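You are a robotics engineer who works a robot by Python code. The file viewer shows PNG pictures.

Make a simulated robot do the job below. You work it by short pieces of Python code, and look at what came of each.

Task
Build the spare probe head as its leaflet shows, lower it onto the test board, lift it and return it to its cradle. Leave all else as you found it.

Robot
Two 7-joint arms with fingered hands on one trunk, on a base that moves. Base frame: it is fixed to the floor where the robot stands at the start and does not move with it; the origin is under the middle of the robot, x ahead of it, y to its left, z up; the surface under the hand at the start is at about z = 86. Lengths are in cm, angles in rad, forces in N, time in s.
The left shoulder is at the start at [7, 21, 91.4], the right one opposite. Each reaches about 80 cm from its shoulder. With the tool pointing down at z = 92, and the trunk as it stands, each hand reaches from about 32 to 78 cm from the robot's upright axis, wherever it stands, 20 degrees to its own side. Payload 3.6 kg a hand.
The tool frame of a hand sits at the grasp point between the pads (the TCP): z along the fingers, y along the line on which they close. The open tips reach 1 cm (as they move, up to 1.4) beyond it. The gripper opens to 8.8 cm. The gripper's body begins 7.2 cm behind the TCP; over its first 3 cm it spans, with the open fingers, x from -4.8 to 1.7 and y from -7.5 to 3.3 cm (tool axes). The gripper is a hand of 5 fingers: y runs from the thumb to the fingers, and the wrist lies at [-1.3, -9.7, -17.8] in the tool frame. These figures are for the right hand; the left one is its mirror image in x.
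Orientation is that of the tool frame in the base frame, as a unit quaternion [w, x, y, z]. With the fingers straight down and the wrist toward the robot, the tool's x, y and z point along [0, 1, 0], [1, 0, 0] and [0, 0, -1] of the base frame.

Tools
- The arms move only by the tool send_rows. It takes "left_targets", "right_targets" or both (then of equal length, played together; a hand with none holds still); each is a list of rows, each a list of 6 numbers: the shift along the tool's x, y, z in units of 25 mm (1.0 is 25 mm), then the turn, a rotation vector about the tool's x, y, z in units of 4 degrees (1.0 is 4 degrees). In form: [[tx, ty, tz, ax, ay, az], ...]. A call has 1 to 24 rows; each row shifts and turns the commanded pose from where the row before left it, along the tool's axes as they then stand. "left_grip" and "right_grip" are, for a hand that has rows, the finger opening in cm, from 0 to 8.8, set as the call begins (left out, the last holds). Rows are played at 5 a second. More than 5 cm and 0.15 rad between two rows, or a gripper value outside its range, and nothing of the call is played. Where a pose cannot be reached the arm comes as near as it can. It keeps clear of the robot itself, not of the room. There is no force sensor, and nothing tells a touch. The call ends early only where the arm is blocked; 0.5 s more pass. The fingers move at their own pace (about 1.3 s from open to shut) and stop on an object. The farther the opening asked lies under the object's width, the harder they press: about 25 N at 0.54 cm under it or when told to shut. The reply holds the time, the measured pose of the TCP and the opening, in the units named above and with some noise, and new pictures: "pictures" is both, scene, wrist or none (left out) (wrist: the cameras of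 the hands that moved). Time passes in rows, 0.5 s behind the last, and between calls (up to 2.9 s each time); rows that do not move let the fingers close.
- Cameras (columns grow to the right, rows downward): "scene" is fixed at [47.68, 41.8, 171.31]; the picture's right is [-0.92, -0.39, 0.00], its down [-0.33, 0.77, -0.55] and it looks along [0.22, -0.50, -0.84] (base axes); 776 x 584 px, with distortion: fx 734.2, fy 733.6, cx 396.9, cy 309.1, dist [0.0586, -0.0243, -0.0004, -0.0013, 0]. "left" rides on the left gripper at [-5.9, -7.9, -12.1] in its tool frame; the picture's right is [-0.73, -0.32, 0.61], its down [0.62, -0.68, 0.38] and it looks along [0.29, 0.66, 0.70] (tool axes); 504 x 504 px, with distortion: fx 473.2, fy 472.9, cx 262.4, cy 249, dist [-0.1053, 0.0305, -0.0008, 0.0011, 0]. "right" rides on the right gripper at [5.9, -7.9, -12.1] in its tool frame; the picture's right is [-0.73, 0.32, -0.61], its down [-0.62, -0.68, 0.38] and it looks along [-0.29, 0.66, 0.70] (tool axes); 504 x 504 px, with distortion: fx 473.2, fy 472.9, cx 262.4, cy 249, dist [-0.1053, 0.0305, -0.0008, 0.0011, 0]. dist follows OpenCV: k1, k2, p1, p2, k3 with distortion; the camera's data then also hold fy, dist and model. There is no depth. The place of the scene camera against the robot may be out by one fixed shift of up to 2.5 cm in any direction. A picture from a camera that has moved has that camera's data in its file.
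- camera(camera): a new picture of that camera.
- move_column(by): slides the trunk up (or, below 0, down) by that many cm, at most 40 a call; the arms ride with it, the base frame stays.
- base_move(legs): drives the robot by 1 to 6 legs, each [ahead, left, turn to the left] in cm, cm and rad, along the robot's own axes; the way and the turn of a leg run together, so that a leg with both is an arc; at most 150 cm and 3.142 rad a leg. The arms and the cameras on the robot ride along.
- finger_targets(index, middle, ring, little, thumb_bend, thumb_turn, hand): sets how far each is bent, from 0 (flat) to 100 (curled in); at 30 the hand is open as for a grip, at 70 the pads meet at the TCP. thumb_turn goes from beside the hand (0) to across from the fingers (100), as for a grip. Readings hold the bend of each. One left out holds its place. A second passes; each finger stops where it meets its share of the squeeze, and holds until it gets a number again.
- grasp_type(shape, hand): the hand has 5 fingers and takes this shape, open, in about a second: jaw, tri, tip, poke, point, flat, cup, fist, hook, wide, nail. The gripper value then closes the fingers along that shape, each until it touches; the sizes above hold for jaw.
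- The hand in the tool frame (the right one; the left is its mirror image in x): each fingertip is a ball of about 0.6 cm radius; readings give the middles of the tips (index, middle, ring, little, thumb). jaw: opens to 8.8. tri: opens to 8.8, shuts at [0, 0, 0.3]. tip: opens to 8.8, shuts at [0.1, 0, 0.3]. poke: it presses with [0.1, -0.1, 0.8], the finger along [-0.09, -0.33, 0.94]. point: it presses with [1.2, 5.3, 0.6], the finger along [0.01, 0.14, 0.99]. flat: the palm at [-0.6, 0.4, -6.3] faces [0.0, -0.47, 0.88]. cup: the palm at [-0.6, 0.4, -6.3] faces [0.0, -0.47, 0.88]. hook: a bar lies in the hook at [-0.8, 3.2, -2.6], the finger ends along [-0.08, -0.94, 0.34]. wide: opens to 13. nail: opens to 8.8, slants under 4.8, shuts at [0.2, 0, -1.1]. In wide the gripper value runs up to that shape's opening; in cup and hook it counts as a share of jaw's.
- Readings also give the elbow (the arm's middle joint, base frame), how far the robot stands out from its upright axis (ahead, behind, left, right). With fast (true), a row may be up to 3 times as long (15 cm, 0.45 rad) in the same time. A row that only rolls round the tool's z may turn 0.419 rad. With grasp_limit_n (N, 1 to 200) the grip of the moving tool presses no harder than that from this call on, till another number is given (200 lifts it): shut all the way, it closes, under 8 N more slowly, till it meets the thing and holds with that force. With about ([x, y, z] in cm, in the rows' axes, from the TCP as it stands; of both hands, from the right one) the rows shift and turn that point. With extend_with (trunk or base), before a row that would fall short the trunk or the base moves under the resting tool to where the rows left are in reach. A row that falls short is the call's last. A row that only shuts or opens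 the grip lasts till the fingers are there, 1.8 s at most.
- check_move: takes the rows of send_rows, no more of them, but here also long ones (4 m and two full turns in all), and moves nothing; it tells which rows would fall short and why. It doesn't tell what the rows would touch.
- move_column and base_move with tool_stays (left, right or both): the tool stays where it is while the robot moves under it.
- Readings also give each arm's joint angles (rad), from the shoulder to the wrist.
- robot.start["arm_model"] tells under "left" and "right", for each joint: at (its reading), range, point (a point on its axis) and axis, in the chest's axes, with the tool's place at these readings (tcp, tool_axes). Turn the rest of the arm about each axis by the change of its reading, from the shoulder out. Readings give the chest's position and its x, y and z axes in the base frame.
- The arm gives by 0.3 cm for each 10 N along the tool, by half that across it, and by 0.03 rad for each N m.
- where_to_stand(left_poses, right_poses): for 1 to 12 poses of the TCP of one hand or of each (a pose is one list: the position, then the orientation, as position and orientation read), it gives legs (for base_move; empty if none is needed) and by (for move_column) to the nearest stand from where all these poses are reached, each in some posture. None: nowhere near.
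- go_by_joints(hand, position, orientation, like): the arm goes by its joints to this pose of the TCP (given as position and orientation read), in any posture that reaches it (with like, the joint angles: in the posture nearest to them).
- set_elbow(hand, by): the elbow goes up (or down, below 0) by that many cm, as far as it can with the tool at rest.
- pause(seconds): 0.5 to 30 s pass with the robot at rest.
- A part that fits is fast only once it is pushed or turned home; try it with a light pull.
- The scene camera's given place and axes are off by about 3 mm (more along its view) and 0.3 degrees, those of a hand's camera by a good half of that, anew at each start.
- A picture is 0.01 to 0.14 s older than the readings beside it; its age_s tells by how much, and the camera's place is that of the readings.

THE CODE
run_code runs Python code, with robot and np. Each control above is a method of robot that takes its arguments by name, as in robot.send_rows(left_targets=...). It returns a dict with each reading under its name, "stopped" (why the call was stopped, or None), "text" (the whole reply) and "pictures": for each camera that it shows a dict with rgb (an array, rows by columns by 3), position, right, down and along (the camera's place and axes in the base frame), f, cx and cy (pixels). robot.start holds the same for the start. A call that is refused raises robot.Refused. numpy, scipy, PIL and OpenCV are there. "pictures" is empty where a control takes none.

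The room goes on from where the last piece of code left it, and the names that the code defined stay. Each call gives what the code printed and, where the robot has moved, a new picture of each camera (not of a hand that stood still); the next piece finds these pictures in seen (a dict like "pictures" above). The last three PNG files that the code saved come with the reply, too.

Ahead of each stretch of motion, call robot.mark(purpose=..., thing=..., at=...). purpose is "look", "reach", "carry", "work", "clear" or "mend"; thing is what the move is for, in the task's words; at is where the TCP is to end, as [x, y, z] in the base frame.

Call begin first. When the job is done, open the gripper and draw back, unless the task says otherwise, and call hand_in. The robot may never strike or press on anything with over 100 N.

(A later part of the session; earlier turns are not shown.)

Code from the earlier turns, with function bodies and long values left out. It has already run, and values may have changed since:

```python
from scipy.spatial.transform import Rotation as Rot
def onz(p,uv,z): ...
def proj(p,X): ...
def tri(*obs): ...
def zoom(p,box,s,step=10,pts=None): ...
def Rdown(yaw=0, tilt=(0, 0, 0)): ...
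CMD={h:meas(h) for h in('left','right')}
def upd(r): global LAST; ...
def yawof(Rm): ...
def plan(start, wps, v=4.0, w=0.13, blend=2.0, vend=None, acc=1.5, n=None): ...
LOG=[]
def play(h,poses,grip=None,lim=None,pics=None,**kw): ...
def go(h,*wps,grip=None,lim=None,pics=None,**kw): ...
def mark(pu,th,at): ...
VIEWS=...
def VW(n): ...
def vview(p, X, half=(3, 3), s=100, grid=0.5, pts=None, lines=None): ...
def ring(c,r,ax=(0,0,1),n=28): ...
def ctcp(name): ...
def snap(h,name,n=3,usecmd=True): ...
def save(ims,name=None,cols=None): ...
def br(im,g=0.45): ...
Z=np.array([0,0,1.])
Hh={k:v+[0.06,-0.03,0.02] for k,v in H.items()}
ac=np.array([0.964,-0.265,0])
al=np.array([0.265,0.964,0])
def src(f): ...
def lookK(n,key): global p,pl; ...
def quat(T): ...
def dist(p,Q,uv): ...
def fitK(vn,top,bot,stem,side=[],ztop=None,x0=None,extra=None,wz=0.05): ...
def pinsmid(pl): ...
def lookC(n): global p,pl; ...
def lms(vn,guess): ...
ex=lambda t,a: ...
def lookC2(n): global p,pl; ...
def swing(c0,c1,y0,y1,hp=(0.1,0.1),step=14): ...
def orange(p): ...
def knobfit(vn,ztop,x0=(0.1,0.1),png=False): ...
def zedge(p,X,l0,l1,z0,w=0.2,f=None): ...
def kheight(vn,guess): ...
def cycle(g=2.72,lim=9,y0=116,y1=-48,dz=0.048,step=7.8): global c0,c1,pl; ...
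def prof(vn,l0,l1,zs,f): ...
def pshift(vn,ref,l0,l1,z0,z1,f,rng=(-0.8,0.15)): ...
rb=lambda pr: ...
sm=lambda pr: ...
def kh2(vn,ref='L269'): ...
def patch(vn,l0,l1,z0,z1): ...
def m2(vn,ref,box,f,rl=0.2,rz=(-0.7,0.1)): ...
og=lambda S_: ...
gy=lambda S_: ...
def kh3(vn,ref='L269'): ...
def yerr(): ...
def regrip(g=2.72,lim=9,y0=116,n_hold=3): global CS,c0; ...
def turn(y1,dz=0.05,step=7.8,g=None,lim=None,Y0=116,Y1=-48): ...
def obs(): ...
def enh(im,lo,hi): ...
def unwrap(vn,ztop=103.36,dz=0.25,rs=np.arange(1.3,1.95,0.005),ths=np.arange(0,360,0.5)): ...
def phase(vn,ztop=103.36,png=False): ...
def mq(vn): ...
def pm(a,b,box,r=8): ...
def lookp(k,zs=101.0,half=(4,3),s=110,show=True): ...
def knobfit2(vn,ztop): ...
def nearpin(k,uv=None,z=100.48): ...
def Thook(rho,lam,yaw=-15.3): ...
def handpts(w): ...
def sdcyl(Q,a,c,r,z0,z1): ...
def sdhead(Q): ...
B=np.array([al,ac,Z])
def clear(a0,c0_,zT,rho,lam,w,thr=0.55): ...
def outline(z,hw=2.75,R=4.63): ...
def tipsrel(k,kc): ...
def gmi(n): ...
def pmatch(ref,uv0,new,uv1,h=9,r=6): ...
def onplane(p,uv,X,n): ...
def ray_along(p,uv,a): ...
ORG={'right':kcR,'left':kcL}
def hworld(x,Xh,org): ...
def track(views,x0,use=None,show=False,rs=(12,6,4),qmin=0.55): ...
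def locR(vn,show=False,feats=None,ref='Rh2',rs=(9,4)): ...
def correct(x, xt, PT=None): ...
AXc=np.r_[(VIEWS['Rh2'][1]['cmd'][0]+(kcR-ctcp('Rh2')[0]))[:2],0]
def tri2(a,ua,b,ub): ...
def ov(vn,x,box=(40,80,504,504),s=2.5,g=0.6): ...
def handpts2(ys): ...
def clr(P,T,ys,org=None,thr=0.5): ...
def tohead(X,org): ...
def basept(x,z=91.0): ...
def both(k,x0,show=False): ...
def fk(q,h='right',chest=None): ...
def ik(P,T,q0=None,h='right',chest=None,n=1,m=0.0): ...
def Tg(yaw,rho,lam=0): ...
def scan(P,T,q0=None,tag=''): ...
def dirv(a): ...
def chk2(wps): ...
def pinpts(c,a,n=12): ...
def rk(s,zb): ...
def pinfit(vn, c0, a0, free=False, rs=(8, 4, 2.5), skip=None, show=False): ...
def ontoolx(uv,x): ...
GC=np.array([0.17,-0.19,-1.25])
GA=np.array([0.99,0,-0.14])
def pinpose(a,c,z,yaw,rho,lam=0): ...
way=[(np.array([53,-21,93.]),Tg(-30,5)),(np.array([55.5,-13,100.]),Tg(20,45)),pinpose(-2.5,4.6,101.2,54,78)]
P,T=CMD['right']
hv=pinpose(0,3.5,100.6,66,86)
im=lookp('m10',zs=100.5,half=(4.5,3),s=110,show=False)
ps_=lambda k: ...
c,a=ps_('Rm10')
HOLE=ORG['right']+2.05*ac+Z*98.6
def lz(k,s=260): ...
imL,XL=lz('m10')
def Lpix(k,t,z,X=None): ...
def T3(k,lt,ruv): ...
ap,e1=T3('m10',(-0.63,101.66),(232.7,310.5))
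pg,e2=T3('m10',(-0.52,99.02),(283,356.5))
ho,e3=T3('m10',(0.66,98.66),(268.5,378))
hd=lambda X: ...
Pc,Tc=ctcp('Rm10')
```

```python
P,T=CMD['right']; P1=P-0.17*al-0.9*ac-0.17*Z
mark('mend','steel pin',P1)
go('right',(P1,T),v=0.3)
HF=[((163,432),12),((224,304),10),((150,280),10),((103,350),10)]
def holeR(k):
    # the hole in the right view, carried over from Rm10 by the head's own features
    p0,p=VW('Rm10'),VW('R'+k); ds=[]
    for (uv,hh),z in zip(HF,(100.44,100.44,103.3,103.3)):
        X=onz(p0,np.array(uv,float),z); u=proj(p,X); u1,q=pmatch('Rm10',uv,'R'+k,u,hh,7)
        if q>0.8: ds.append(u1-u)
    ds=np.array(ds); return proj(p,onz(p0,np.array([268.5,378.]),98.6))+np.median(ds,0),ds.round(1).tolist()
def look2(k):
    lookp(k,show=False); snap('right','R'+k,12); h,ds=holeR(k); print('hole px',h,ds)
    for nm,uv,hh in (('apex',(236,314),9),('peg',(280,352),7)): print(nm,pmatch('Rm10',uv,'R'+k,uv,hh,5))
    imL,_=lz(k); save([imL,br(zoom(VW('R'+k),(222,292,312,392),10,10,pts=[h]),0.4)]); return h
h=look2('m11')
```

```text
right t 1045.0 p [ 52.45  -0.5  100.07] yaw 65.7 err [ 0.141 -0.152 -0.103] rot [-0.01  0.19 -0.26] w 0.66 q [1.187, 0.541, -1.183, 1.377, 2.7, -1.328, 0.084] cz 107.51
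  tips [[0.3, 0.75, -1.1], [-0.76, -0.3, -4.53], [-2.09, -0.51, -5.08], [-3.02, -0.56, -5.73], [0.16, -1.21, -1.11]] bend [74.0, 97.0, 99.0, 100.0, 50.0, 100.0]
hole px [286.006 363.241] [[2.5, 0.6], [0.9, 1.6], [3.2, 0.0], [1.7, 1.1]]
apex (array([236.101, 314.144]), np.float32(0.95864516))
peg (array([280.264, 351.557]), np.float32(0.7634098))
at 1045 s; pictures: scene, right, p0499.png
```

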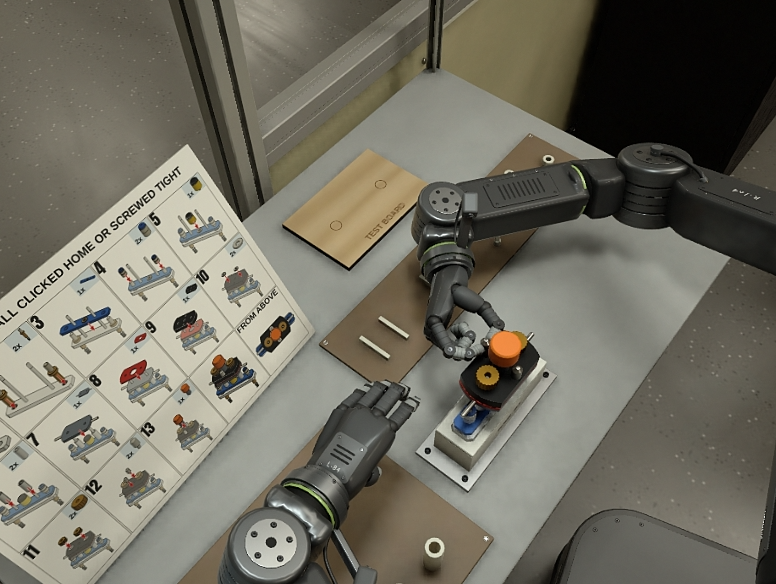

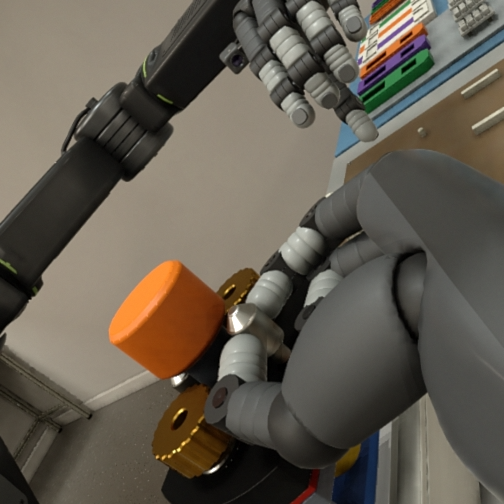

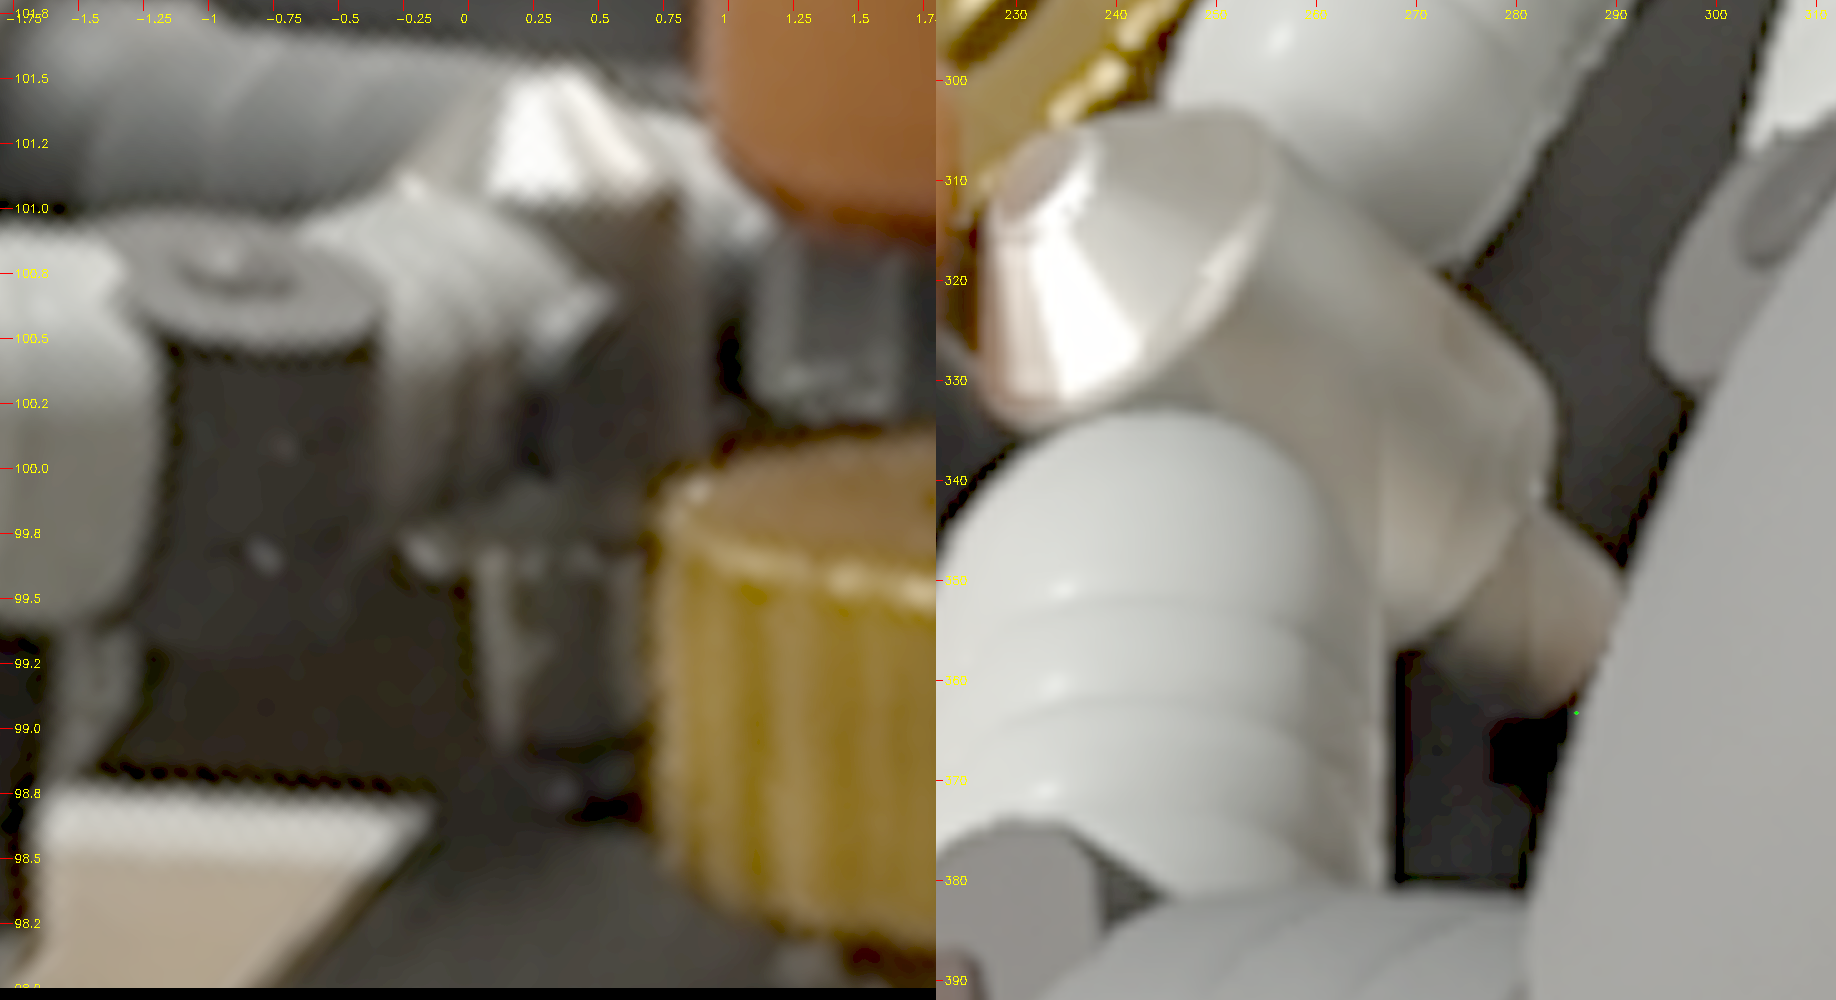

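```python
def delta(k,pl,hl,pr,hr):
    a,_=T3(k,pl,pr); b,_=T3(k,hl,hr); print('peg',hd(a),'hole',hd(b),_); return (b-a)@B.T
for hr in ((284,362.5),(286,363.2)): print(delta('m11',(0.42,98.88),(0.68,98.68),(283,356.5),hr).round(2))
p=VW('Rm11'); H0=onz(p,np.array([284.5,362.8]),98.6)
save([br(zoom(p,(262,340,302,380),22,5,pts=proj(p,ring(H0,0.31,n=16))),0.3),br(zoom(VW('Rm10'),(250,358,290,398),22,5,pts=proj(VW('Rm10'),ring(onz(VW('Rm10'),np.array([268.5,378.]),98.6),0.31,n=16))),0.3)])
```

```text
peg [-0.04  2.21 98.85] hole [-0.05  1.98 98.63] [array([-0.2,  0.7]), array([-1.3,  0.2])]
[-0.02 -0.22 -0.22]
peg [-0.04  2.21 98.85] hole [-0.08  2.01 98.6 ] [array([-0.3,  1.2]), array([-2.2,  0.3])]
[-0.04 -0.19 -0.25]
at 1045 s; pictures: p0500.png
```

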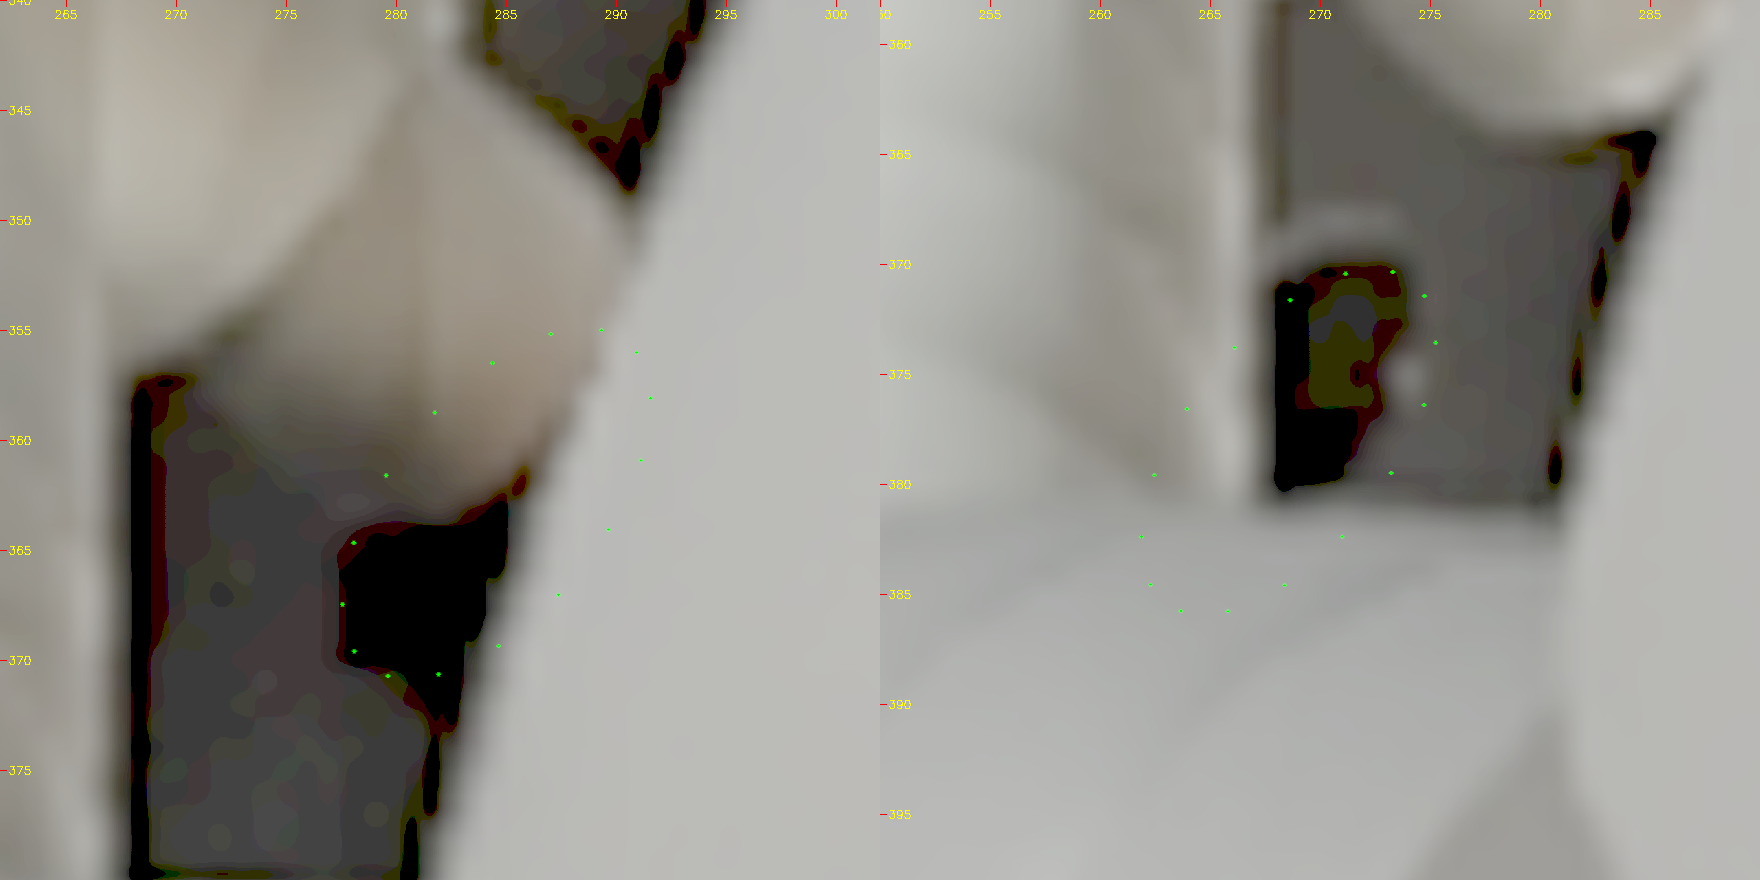

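```python
PEG=np.array([-1.34,-0.05,-0.7])
def pegmove(da,dc,dz,drho=0,dlam=0,v=0.15):
    P,T=CMD['right']; X=P+T@PEG; T2=Rot.from_rotvec(np.radians(dlam)*ac).as_matrix()@T@Rot.from_euler('y',drho,degrees=True).as_matrix()
    P2=X+da*al+dc*ac+dz*Z-T2@PEG; mark('mend','steel pin',P2); go('right',(P2,T2),v=v,w=0.02)
pegmove(-0.02,-0.23,-0.15,3)
h=look2('m12')
```

```text
right t 1045.8 p [52.35 -0.41 99.86] yaw 65.8 err [ 0.206 -0.076 -0.203] rot [ 0.03 -0.08 -0.16] w 0.66 q [1.161, 0.538, -1.175, 1.377, 2.723, -1.326, 0.089] cz 107.51
  tips [[0.3, 0.75, -1.1], [-0.76, -0.3, -4.53], [-2.09, -0.51, -5.08], [-3.02, -0.56, -5.73], [0.16, -1.21, -1.11]] bend [74.0, 97.0, 99.0, 100.0, 50.0, 100.0]
hole px [287.028 358.26 ] [[0.7, 1.8], [0.0, 3.2], [0.7, 0.9], [0.8, 0.9]]
apex (array([235.778, 313.767]), np.float32(0.93325925))
peg (array([276.606, 348.012]), np.float32(0.31927788))
at 1046 s; pictures: scene, p0501.png
```

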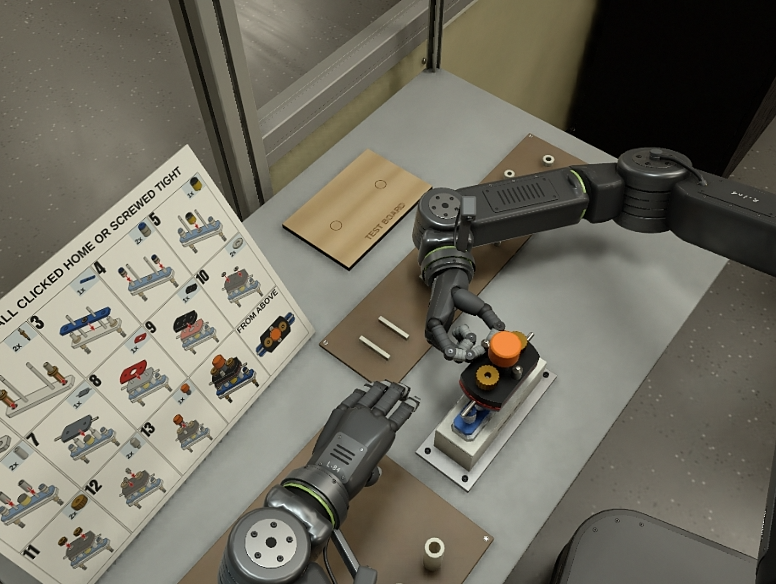

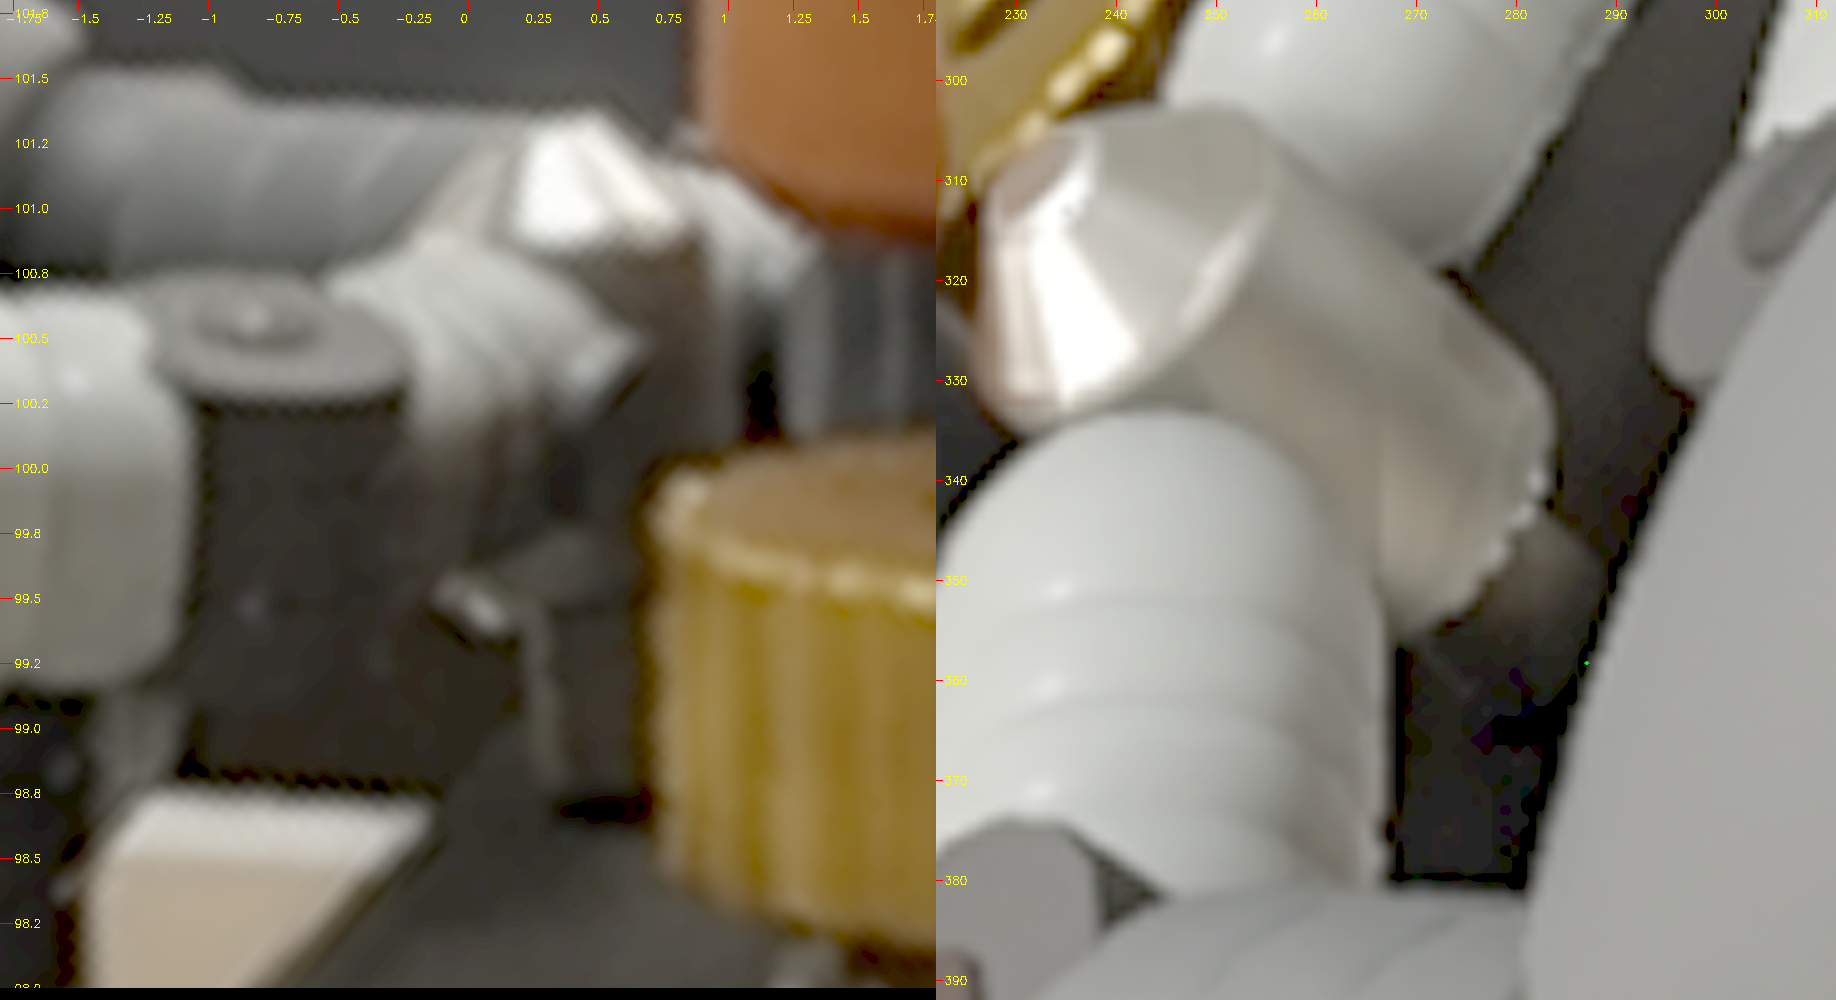

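```python
pegmove(0,-0.1,-0.03,0,v=0.1)
pegmove(0,-0.02,-0.3,-1.5,v=0.1)
h=look2('m13')
```

```text
right t 1047.8 p [52.11 -0.39 99.68] yaw 65.9 err [ 0.113 -0.102 -0.034] rot [-0.06 -0.06 -0.08] w 0.63 q [1.164, 0.541, -1.176, 1.386, 2.704, -1.323, 0.084] cz 107.51
  tips [[0.41, 0.78, -0.94], [-0.74, -0.34, -4.64], [-2.09, -0.47, -5.26], [-3.02, -0.56, -5.73], [0.24, -1.15, -1.1]] bend [74.0, 98.0, 100.0, 100.0, 50.0, 100.0]
hole px [285.53  351.643] [[1.1, 0.1], [1.4, -0.8], [0.9, -0.6]]
apex (array([234.127, 312.841]), np.float32(0.8522036))
peg (array([281.6 , 347.83]), np.float32(0.17067803))
at 1048 s; pictures: scene, p0502.png
```

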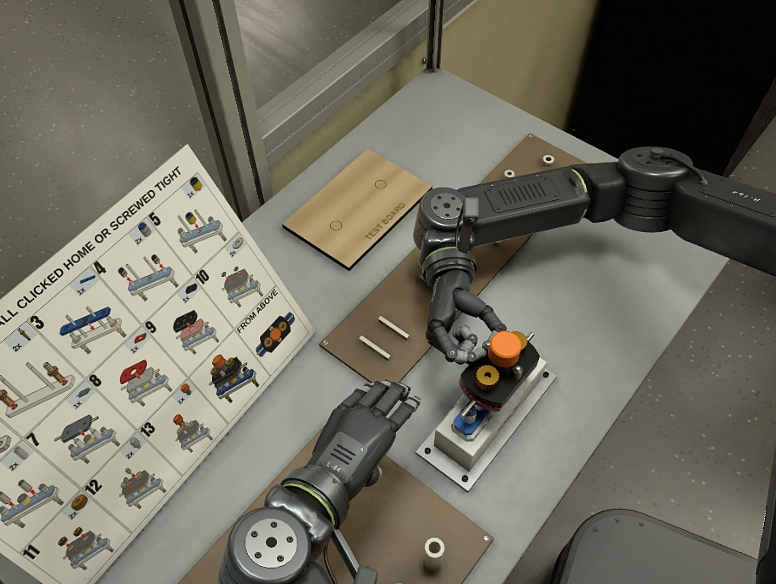

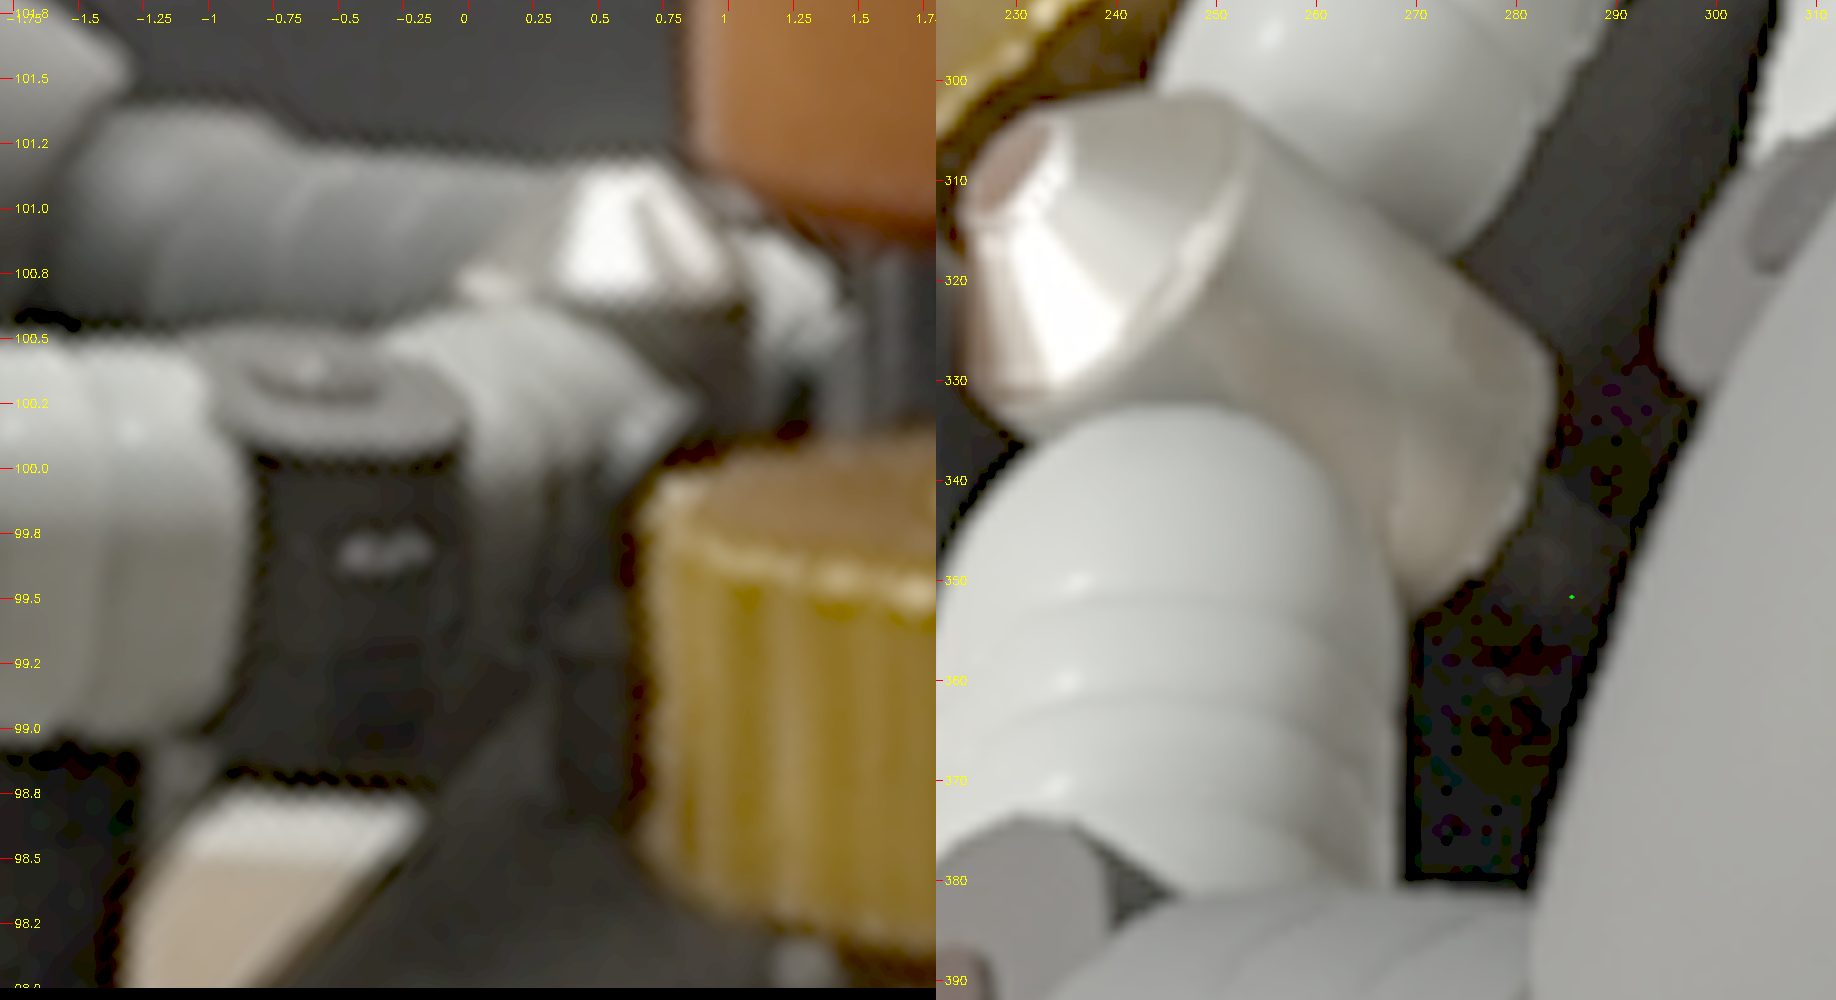

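```python
pegmove(0,0.0,-0.22,-1.0,v=0.1)
lookp('m14',show=False); snap('right','Rm14',12)
save([lz('m14',170)[0],lz('h1',170)[0],br(zoom(VW('Rm14'),(222,292,312,392),6.4,10),0.4)])
```

```text
right t 1048.8 p [51.97 -0.34 99.63] yaw 65.9 err [-0.006 -0.061  0.15 ] rot [ 0.02  0.1  -0.08] w 0.65 q [1.166, 0.543, -1.176, 1.393, 2.693, -1.319, 0.08] cz 107.51
  tips [[0.33, 0.79, -1.18], [-0.74, -0.28, -4.86], [-2.14, -0.39, -5.38], [-3.14, -0.66, -5.84], [0.24, -1.15, -1.1]] bend [75.0, 100.0, 100.0, 100.0, 50.0, 100.0]
at 1049 s; pictures: scene, p0503.png
```

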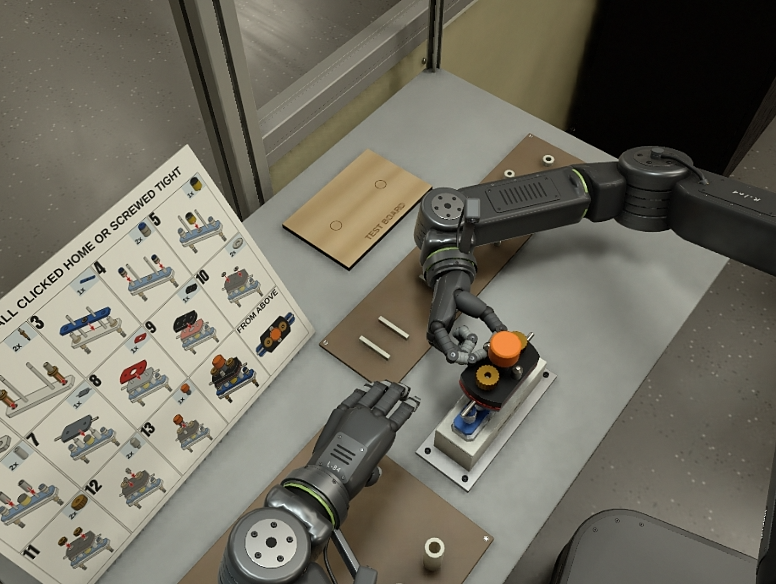

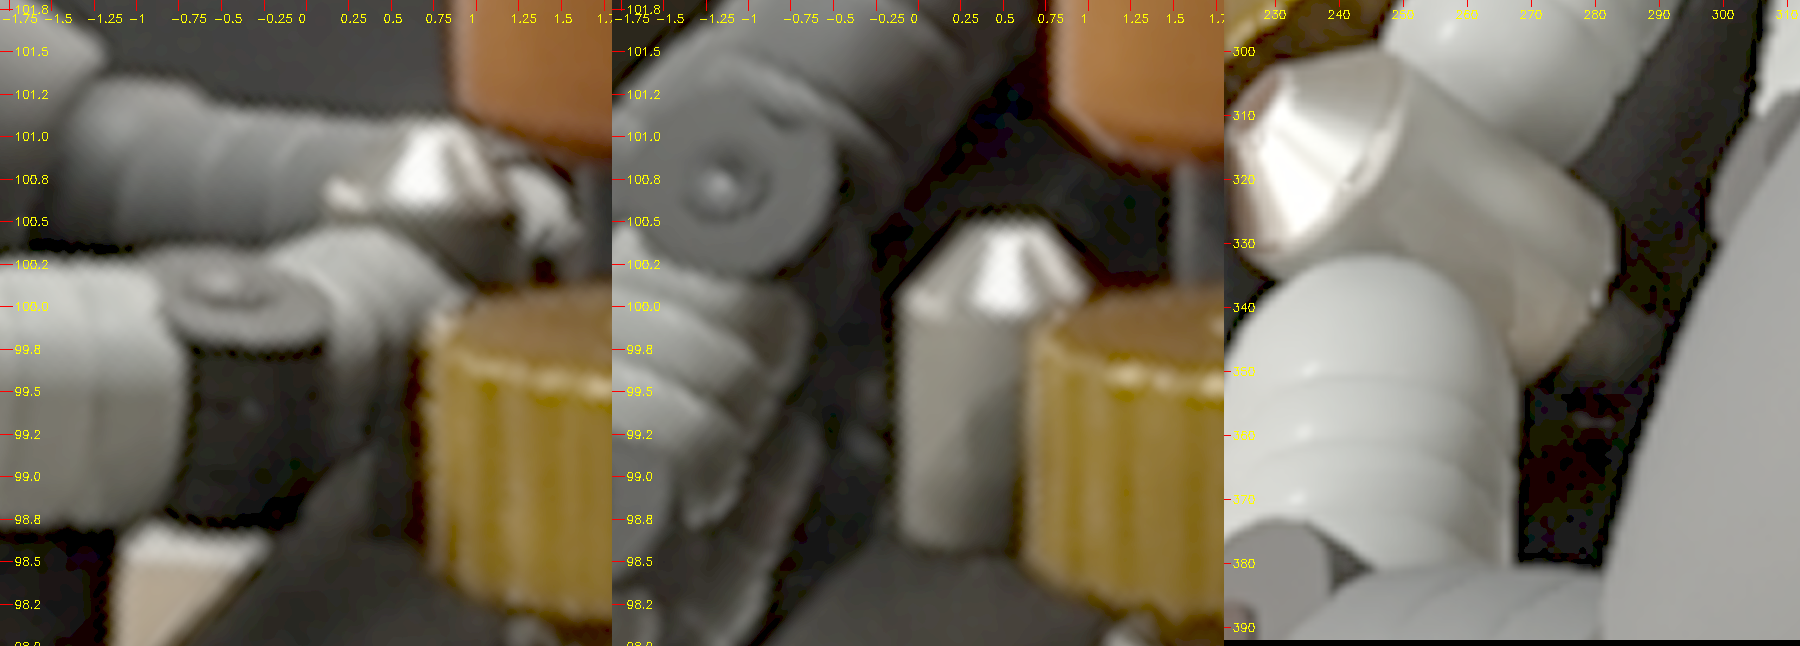

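```python
h,ds=holeR('m14'); print(h,ds)
save([br(zoom(VW('Rm14'),(212,288,302,368),11,10,pts=[h-[1.5,0]]),0.4)])
ap,e=T3('m14',(0.75,101.07),(227,309)); ho,e2=T3('m14',(0.62,98.66),h-[1.5,0]); print(hd(ap),e,hd(ho),e2)
print(track(['Lm14'],[0]*6))
```

```text
[286.024 349.236] [[4.6, -1.4], [4.8, -2.2], [3.8, -1.2]]
[ -0.15   1.93 101.  ] [array([-0. ,  0.9]), array([-1.8, -0.1])] [-0.01  2.05 98.6 ] [array([-0.2,  1.1]), array([-2. ,  0.3])]
(array([-0.03, -0.01,  0.  ,  0.03, -0.02,  0.3 ]), 9, 0.16)
at 1049 s; pictures: p0504.png
```

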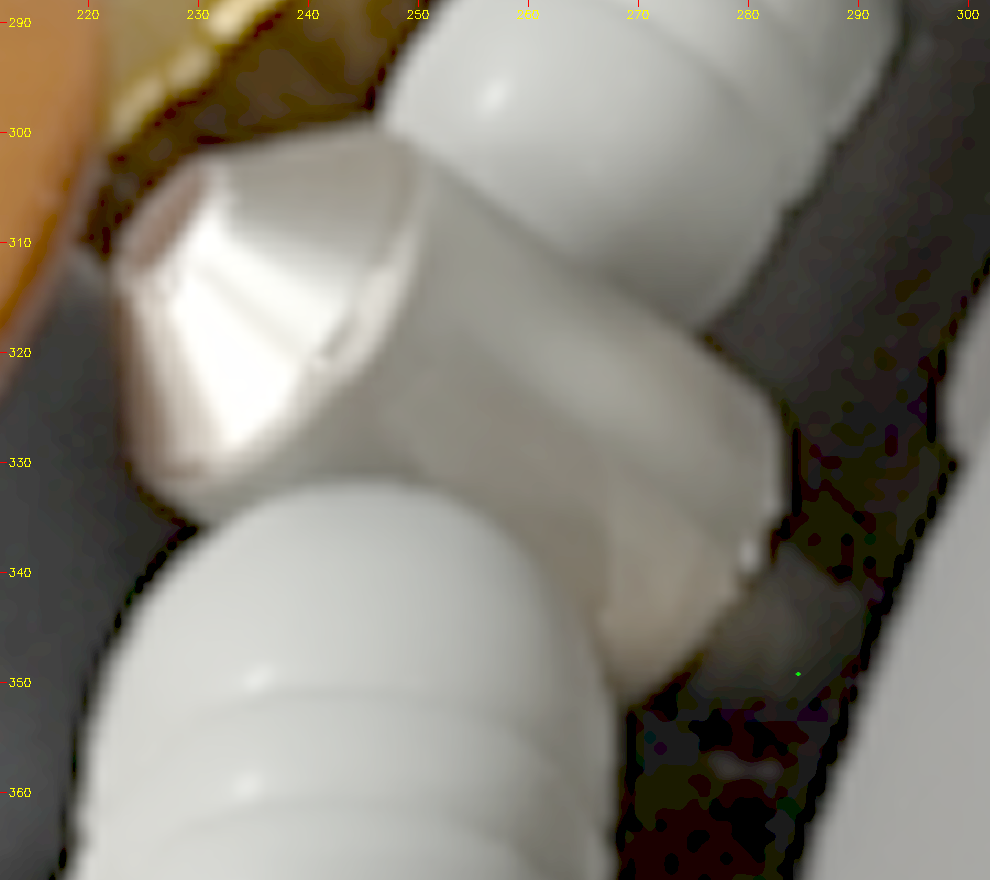

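```python
P,T=CMD['right']; P1=P+0.1*al+0.1*ac
mark('mend','steel pin',P1)
go('right',(P1,T),v=0.1)
play('right',[(P1,T)]*3,grip=1.8)
lookp('m15',show=False)
save([lz('m15',170)[0],br(zoom(VW('Rm15'),(212,282,312,382),6.4,10),0.4)])
for h,c,L in LOG:
    if 921<L['time']<942:
        P,T=c; print(h[0],round(L['time'],1),hd(P),hd(np.array(L['right_position'])),'yaw %.1f'%yawof(T),T[:,2].round(2),L[h+'_gripper_width'],L['right_fingertips'][0])
print([(k,VIEWS[k][1]['last']['time']) for k in VIEWS if 'last' in VIEWS[k][1] and 921<VIEWS[k][1]['last']['time']<942])
```

```text
right t 1051.5 p [52.34 -0.16 99.37] yaw 66.0 err [ 0.241  0.049 -0.11 ] rot [-0.03  0.27 -0.01] w 1.8 q [1.164, 0.538, -1.178, 1.384, 2.693, -1.323, 0.077] cz 107.39
  tips [[0.27, 1.45, -0.95], [-0.72, -0.38, -3.98], [-2.19, -0.57, -4.55], [-3.13, -0.73, -5.2], [0.18, -1.61, -1.08]] bend [72.0, 93.0, 95.0, 97.0, 50.0, 100.0]
r 921.1 [  0.02  -0.19 100.  ] [  0.05  -0.17 100.92] yaw -11.8 [-0.03  0.01 -1.  ] 2.77 [0.53, 1.91, 0.33]
r 922.3 [ 0.02 -0.11 99.55] [  0.06  -0.12 100.91] yaw -11.8 [-0.03  0.01 -1.  ] 2.71 [0.41, 1.78, 0.32]
r 923.7 [  0.02   0.08 101.1 ] [  0.09   0.16 101.3 ] yaw -11.8 [-0.03  0.01 -1.  ] 2.45 [0.4, 2.19, 0.46]
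r 924.7 [  0.02  -0.14 101.7 ] [ -0.06  -0.04 101.55] yaw -11.8 [-0.03  0.01 -1.  ] 2.92 [0.58, 2.25, 0.31]
r 925.9 [  0.02   0.06 102.85] [  0.07   0.25 102.81] yaw -11.8 [-0.03  0.01 -1.  ] 3.75 [0.5, 2.4, 0.3]
r 927.9 [ -0.53  -1.02 101.75] [ -0.51  -0.86 101.55] yaw -15.3 [ 0.  0. -1.] 5.49 [0.47, 3.42, 0.29]
r 929.0 [ -0.53  -1.08 100.9 ] [ -0.39  -1.04 101.16] yaw -15.3 [ 0.  0. -1.] 5.49 [0.5, 3.49, 0.3]
r 930.6 [ -0.53  -1.45 100.45] [ -0.57  -1.4  101.08] yaw -15.3 [ 0.  0. -1.] 5.69 [0.44, 3.64, 0.25]
r 932.5 [ -0.53  -0.96 102.65] [ -0.4   -0.96 102.71] yaw -15.3 [ 0.  0. -1.] 5.48 [0.53, 3.31, 0.32]
r 940.2 [-0.11  0.16 97.  ] [-0.1   0.21 96.9 ] yaw -15.3 [ 0.18  0.56 -0.81] 7.98 [0.44, 4.77, 0.27]
[('Rq11', 921.1), ('Lq11', 921.1), ('Rq12', 922.3), ('Lq12', 922.3), ('Rq13', 923.7), ('Lq13', 923.7), ('Rq14', 925.9), ('Lq14', 925.9), ('Rq15', 927.9), ('Lq15', 927.9), ('Sq15', 927.9), ('Rq16', 929.0), ('Lq16', 929.0), ('Rq17', 930.6), ('Lq17', 930.6), ('Rq18', 932.5), ('Lq18', 932.5), ('Sq18', 932.5), ('Rh1', 940.2), ('Lh1', 940.2), ('Sh1', 940.2)]
at 1052 s; pictures: scene, right, p0505.png
```

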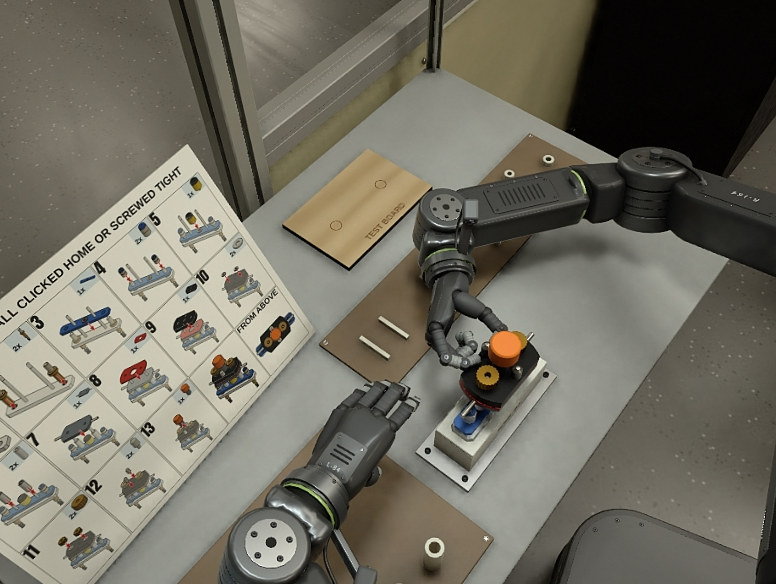

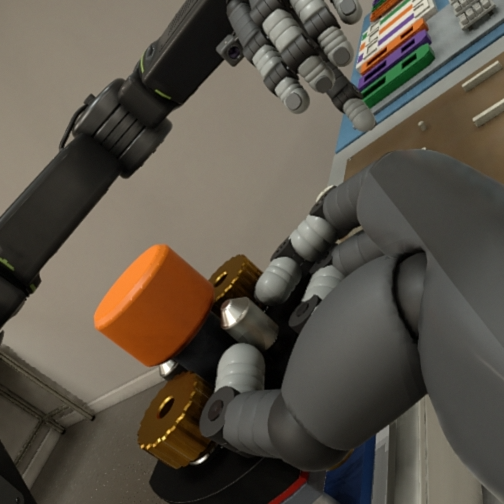

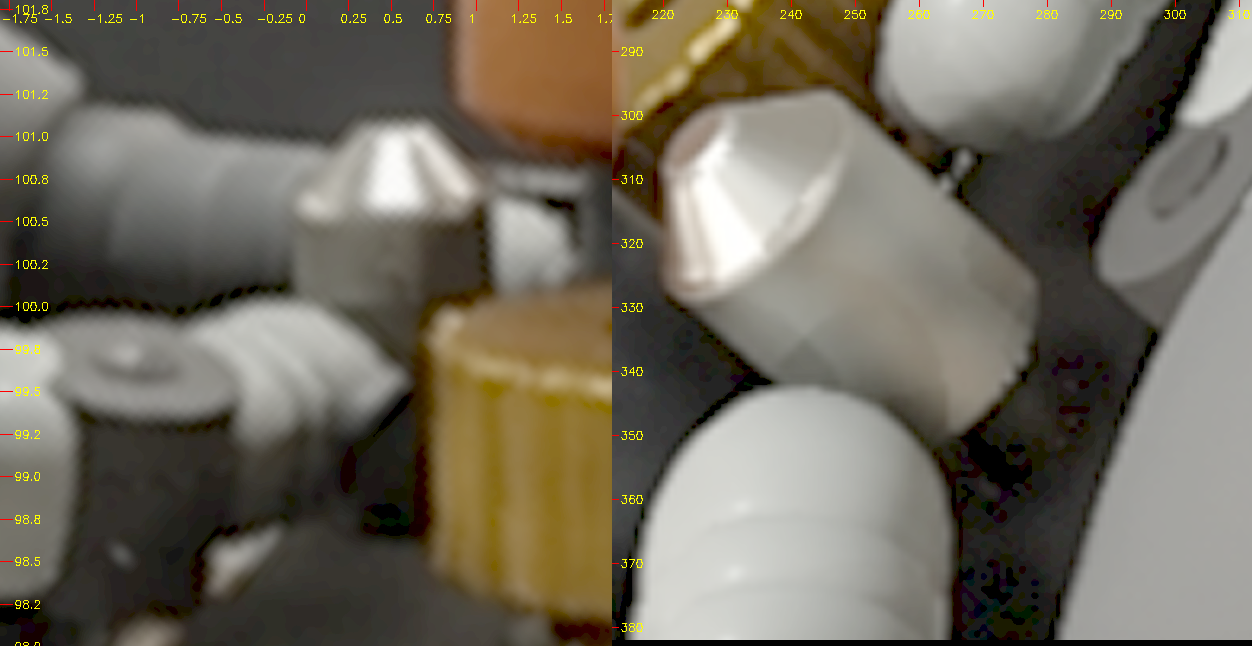

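```python
Xv=Hh['kC'].copy(); Xv[2]=101.3
save([br(vview(VW('L'+k),Xv,(4.6,2.8),100,0.5),0.45) for k in ('q15','q16','q17','q18')],cols=2)
```

```text
at 1052 s; pictures: p0506.png
```

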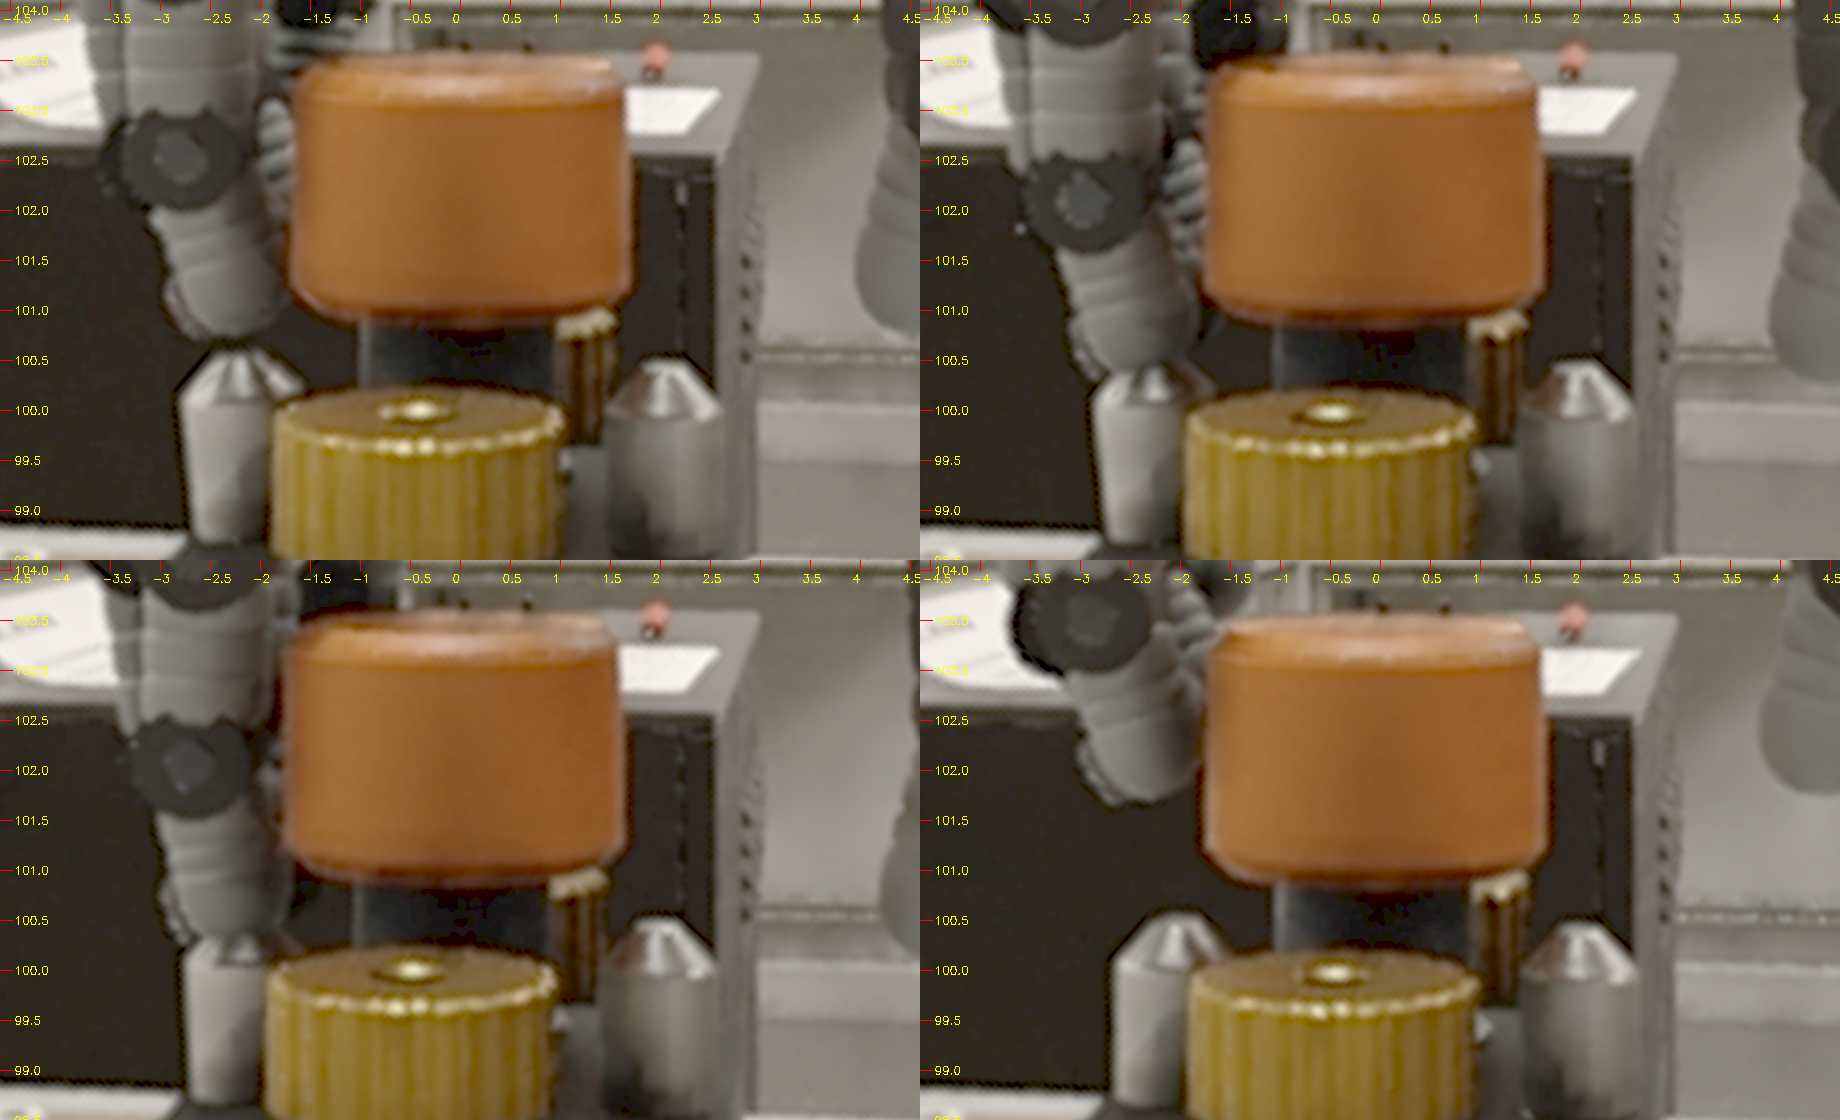

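```python
P,T=CMD['right']; TP=Rdown(-15.3)
def hp(a,c,z): return AXc+a*al+c*ac+Z*z
leg1=[(P+2.0*ac+0.3*Z,T),(hp(-2.0,5.0,103.5),Tg(45,62)),(hp(-1.5,3.0,106.5),Tg(15,28))]
leg2=[(hp(-0.5,-0.75,105.6),TP),(hp(-0.5,-0.8,103.0),TP),(hp(-0.5,-0.98,102.25),TP)]
for Pq,Tq in plan(leg1[-1],leg2,v=3): print(hd(Pq),clr(Pq,Tq,(3.45,3.45,3.45,3.3,3.45),thr=0.6))
chk2(leg1+leg2)
mark('mend','steel pin',leg2[-1][0])
go('right',*leg1,v=3,w=0.13)
upd(robot.grasp_type(shape='jaw',hand='right'))
go('right',*leg2,v=2.5,w=0.13,grip=5.7,lim=200)
im=lookp('m16',zs=101.3,half=(4.6,2.8),s=110,show=False)
im2,kc=nearpin('Rm16'); tipsrel('Rm16',kc)
save([im,br(zoom(VW('Rm16'),(120,200,380,460),2.4,20),0.5)])
```

```text
[ -1.43   2.74 106.44] []
[ -1.27   2.14 106.29] []
[ -1.09   1.46 106.13] []
[ -0.91   0.79 105.97] []
[ -0.73   0.11 105.81] []
[ -0.56  -0.53 105.62] []
[ -0.5   -0.77 104.3 ] ['indexD-knob 0.53']
[ -0.5   -0.84 102.85] ['indexD-knob 0.27']
[ -0.5   -0.98 102.25] ['indexM-knob 0.54', 'indexD-knob 0.13', 'middleD-knob 0.50']
every row is in reach

right t 1058.1 p [ 49.86  -0.27 102.  ] yaw -15.2 err [ 0.039  0.123 -0.25 ] rot [-0.21  0.27  0.09] w 5.88 q [2.545, 0.218, -2.035, 2.08, 1.733, -1.236, 1.951] cz 107.41
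  tips [[0.56, 3.36, 0.45], [-0.9, 3.54, 0.31], [-2.25, 3.55, 0.08], [-3.57, 3.75, -1.06], [0.02, -3.57, 0.33]] bend [44.0, 44.0, 44.0, 43.0, 44.0, 99.0]
Rm16 axis rel along 0.47 across 1.09
index along 0.10 across 2.27 z 101.65
middle along -1.36 across 2.45 z 101.80
ring along -2.71 across 2.46 z 102.03
little along -4.03 across 2.67 z 103.17
thumb along -0.45 across -4.66 z 101.79
at 1058 s; pictures: scene, right, p0507.png
```

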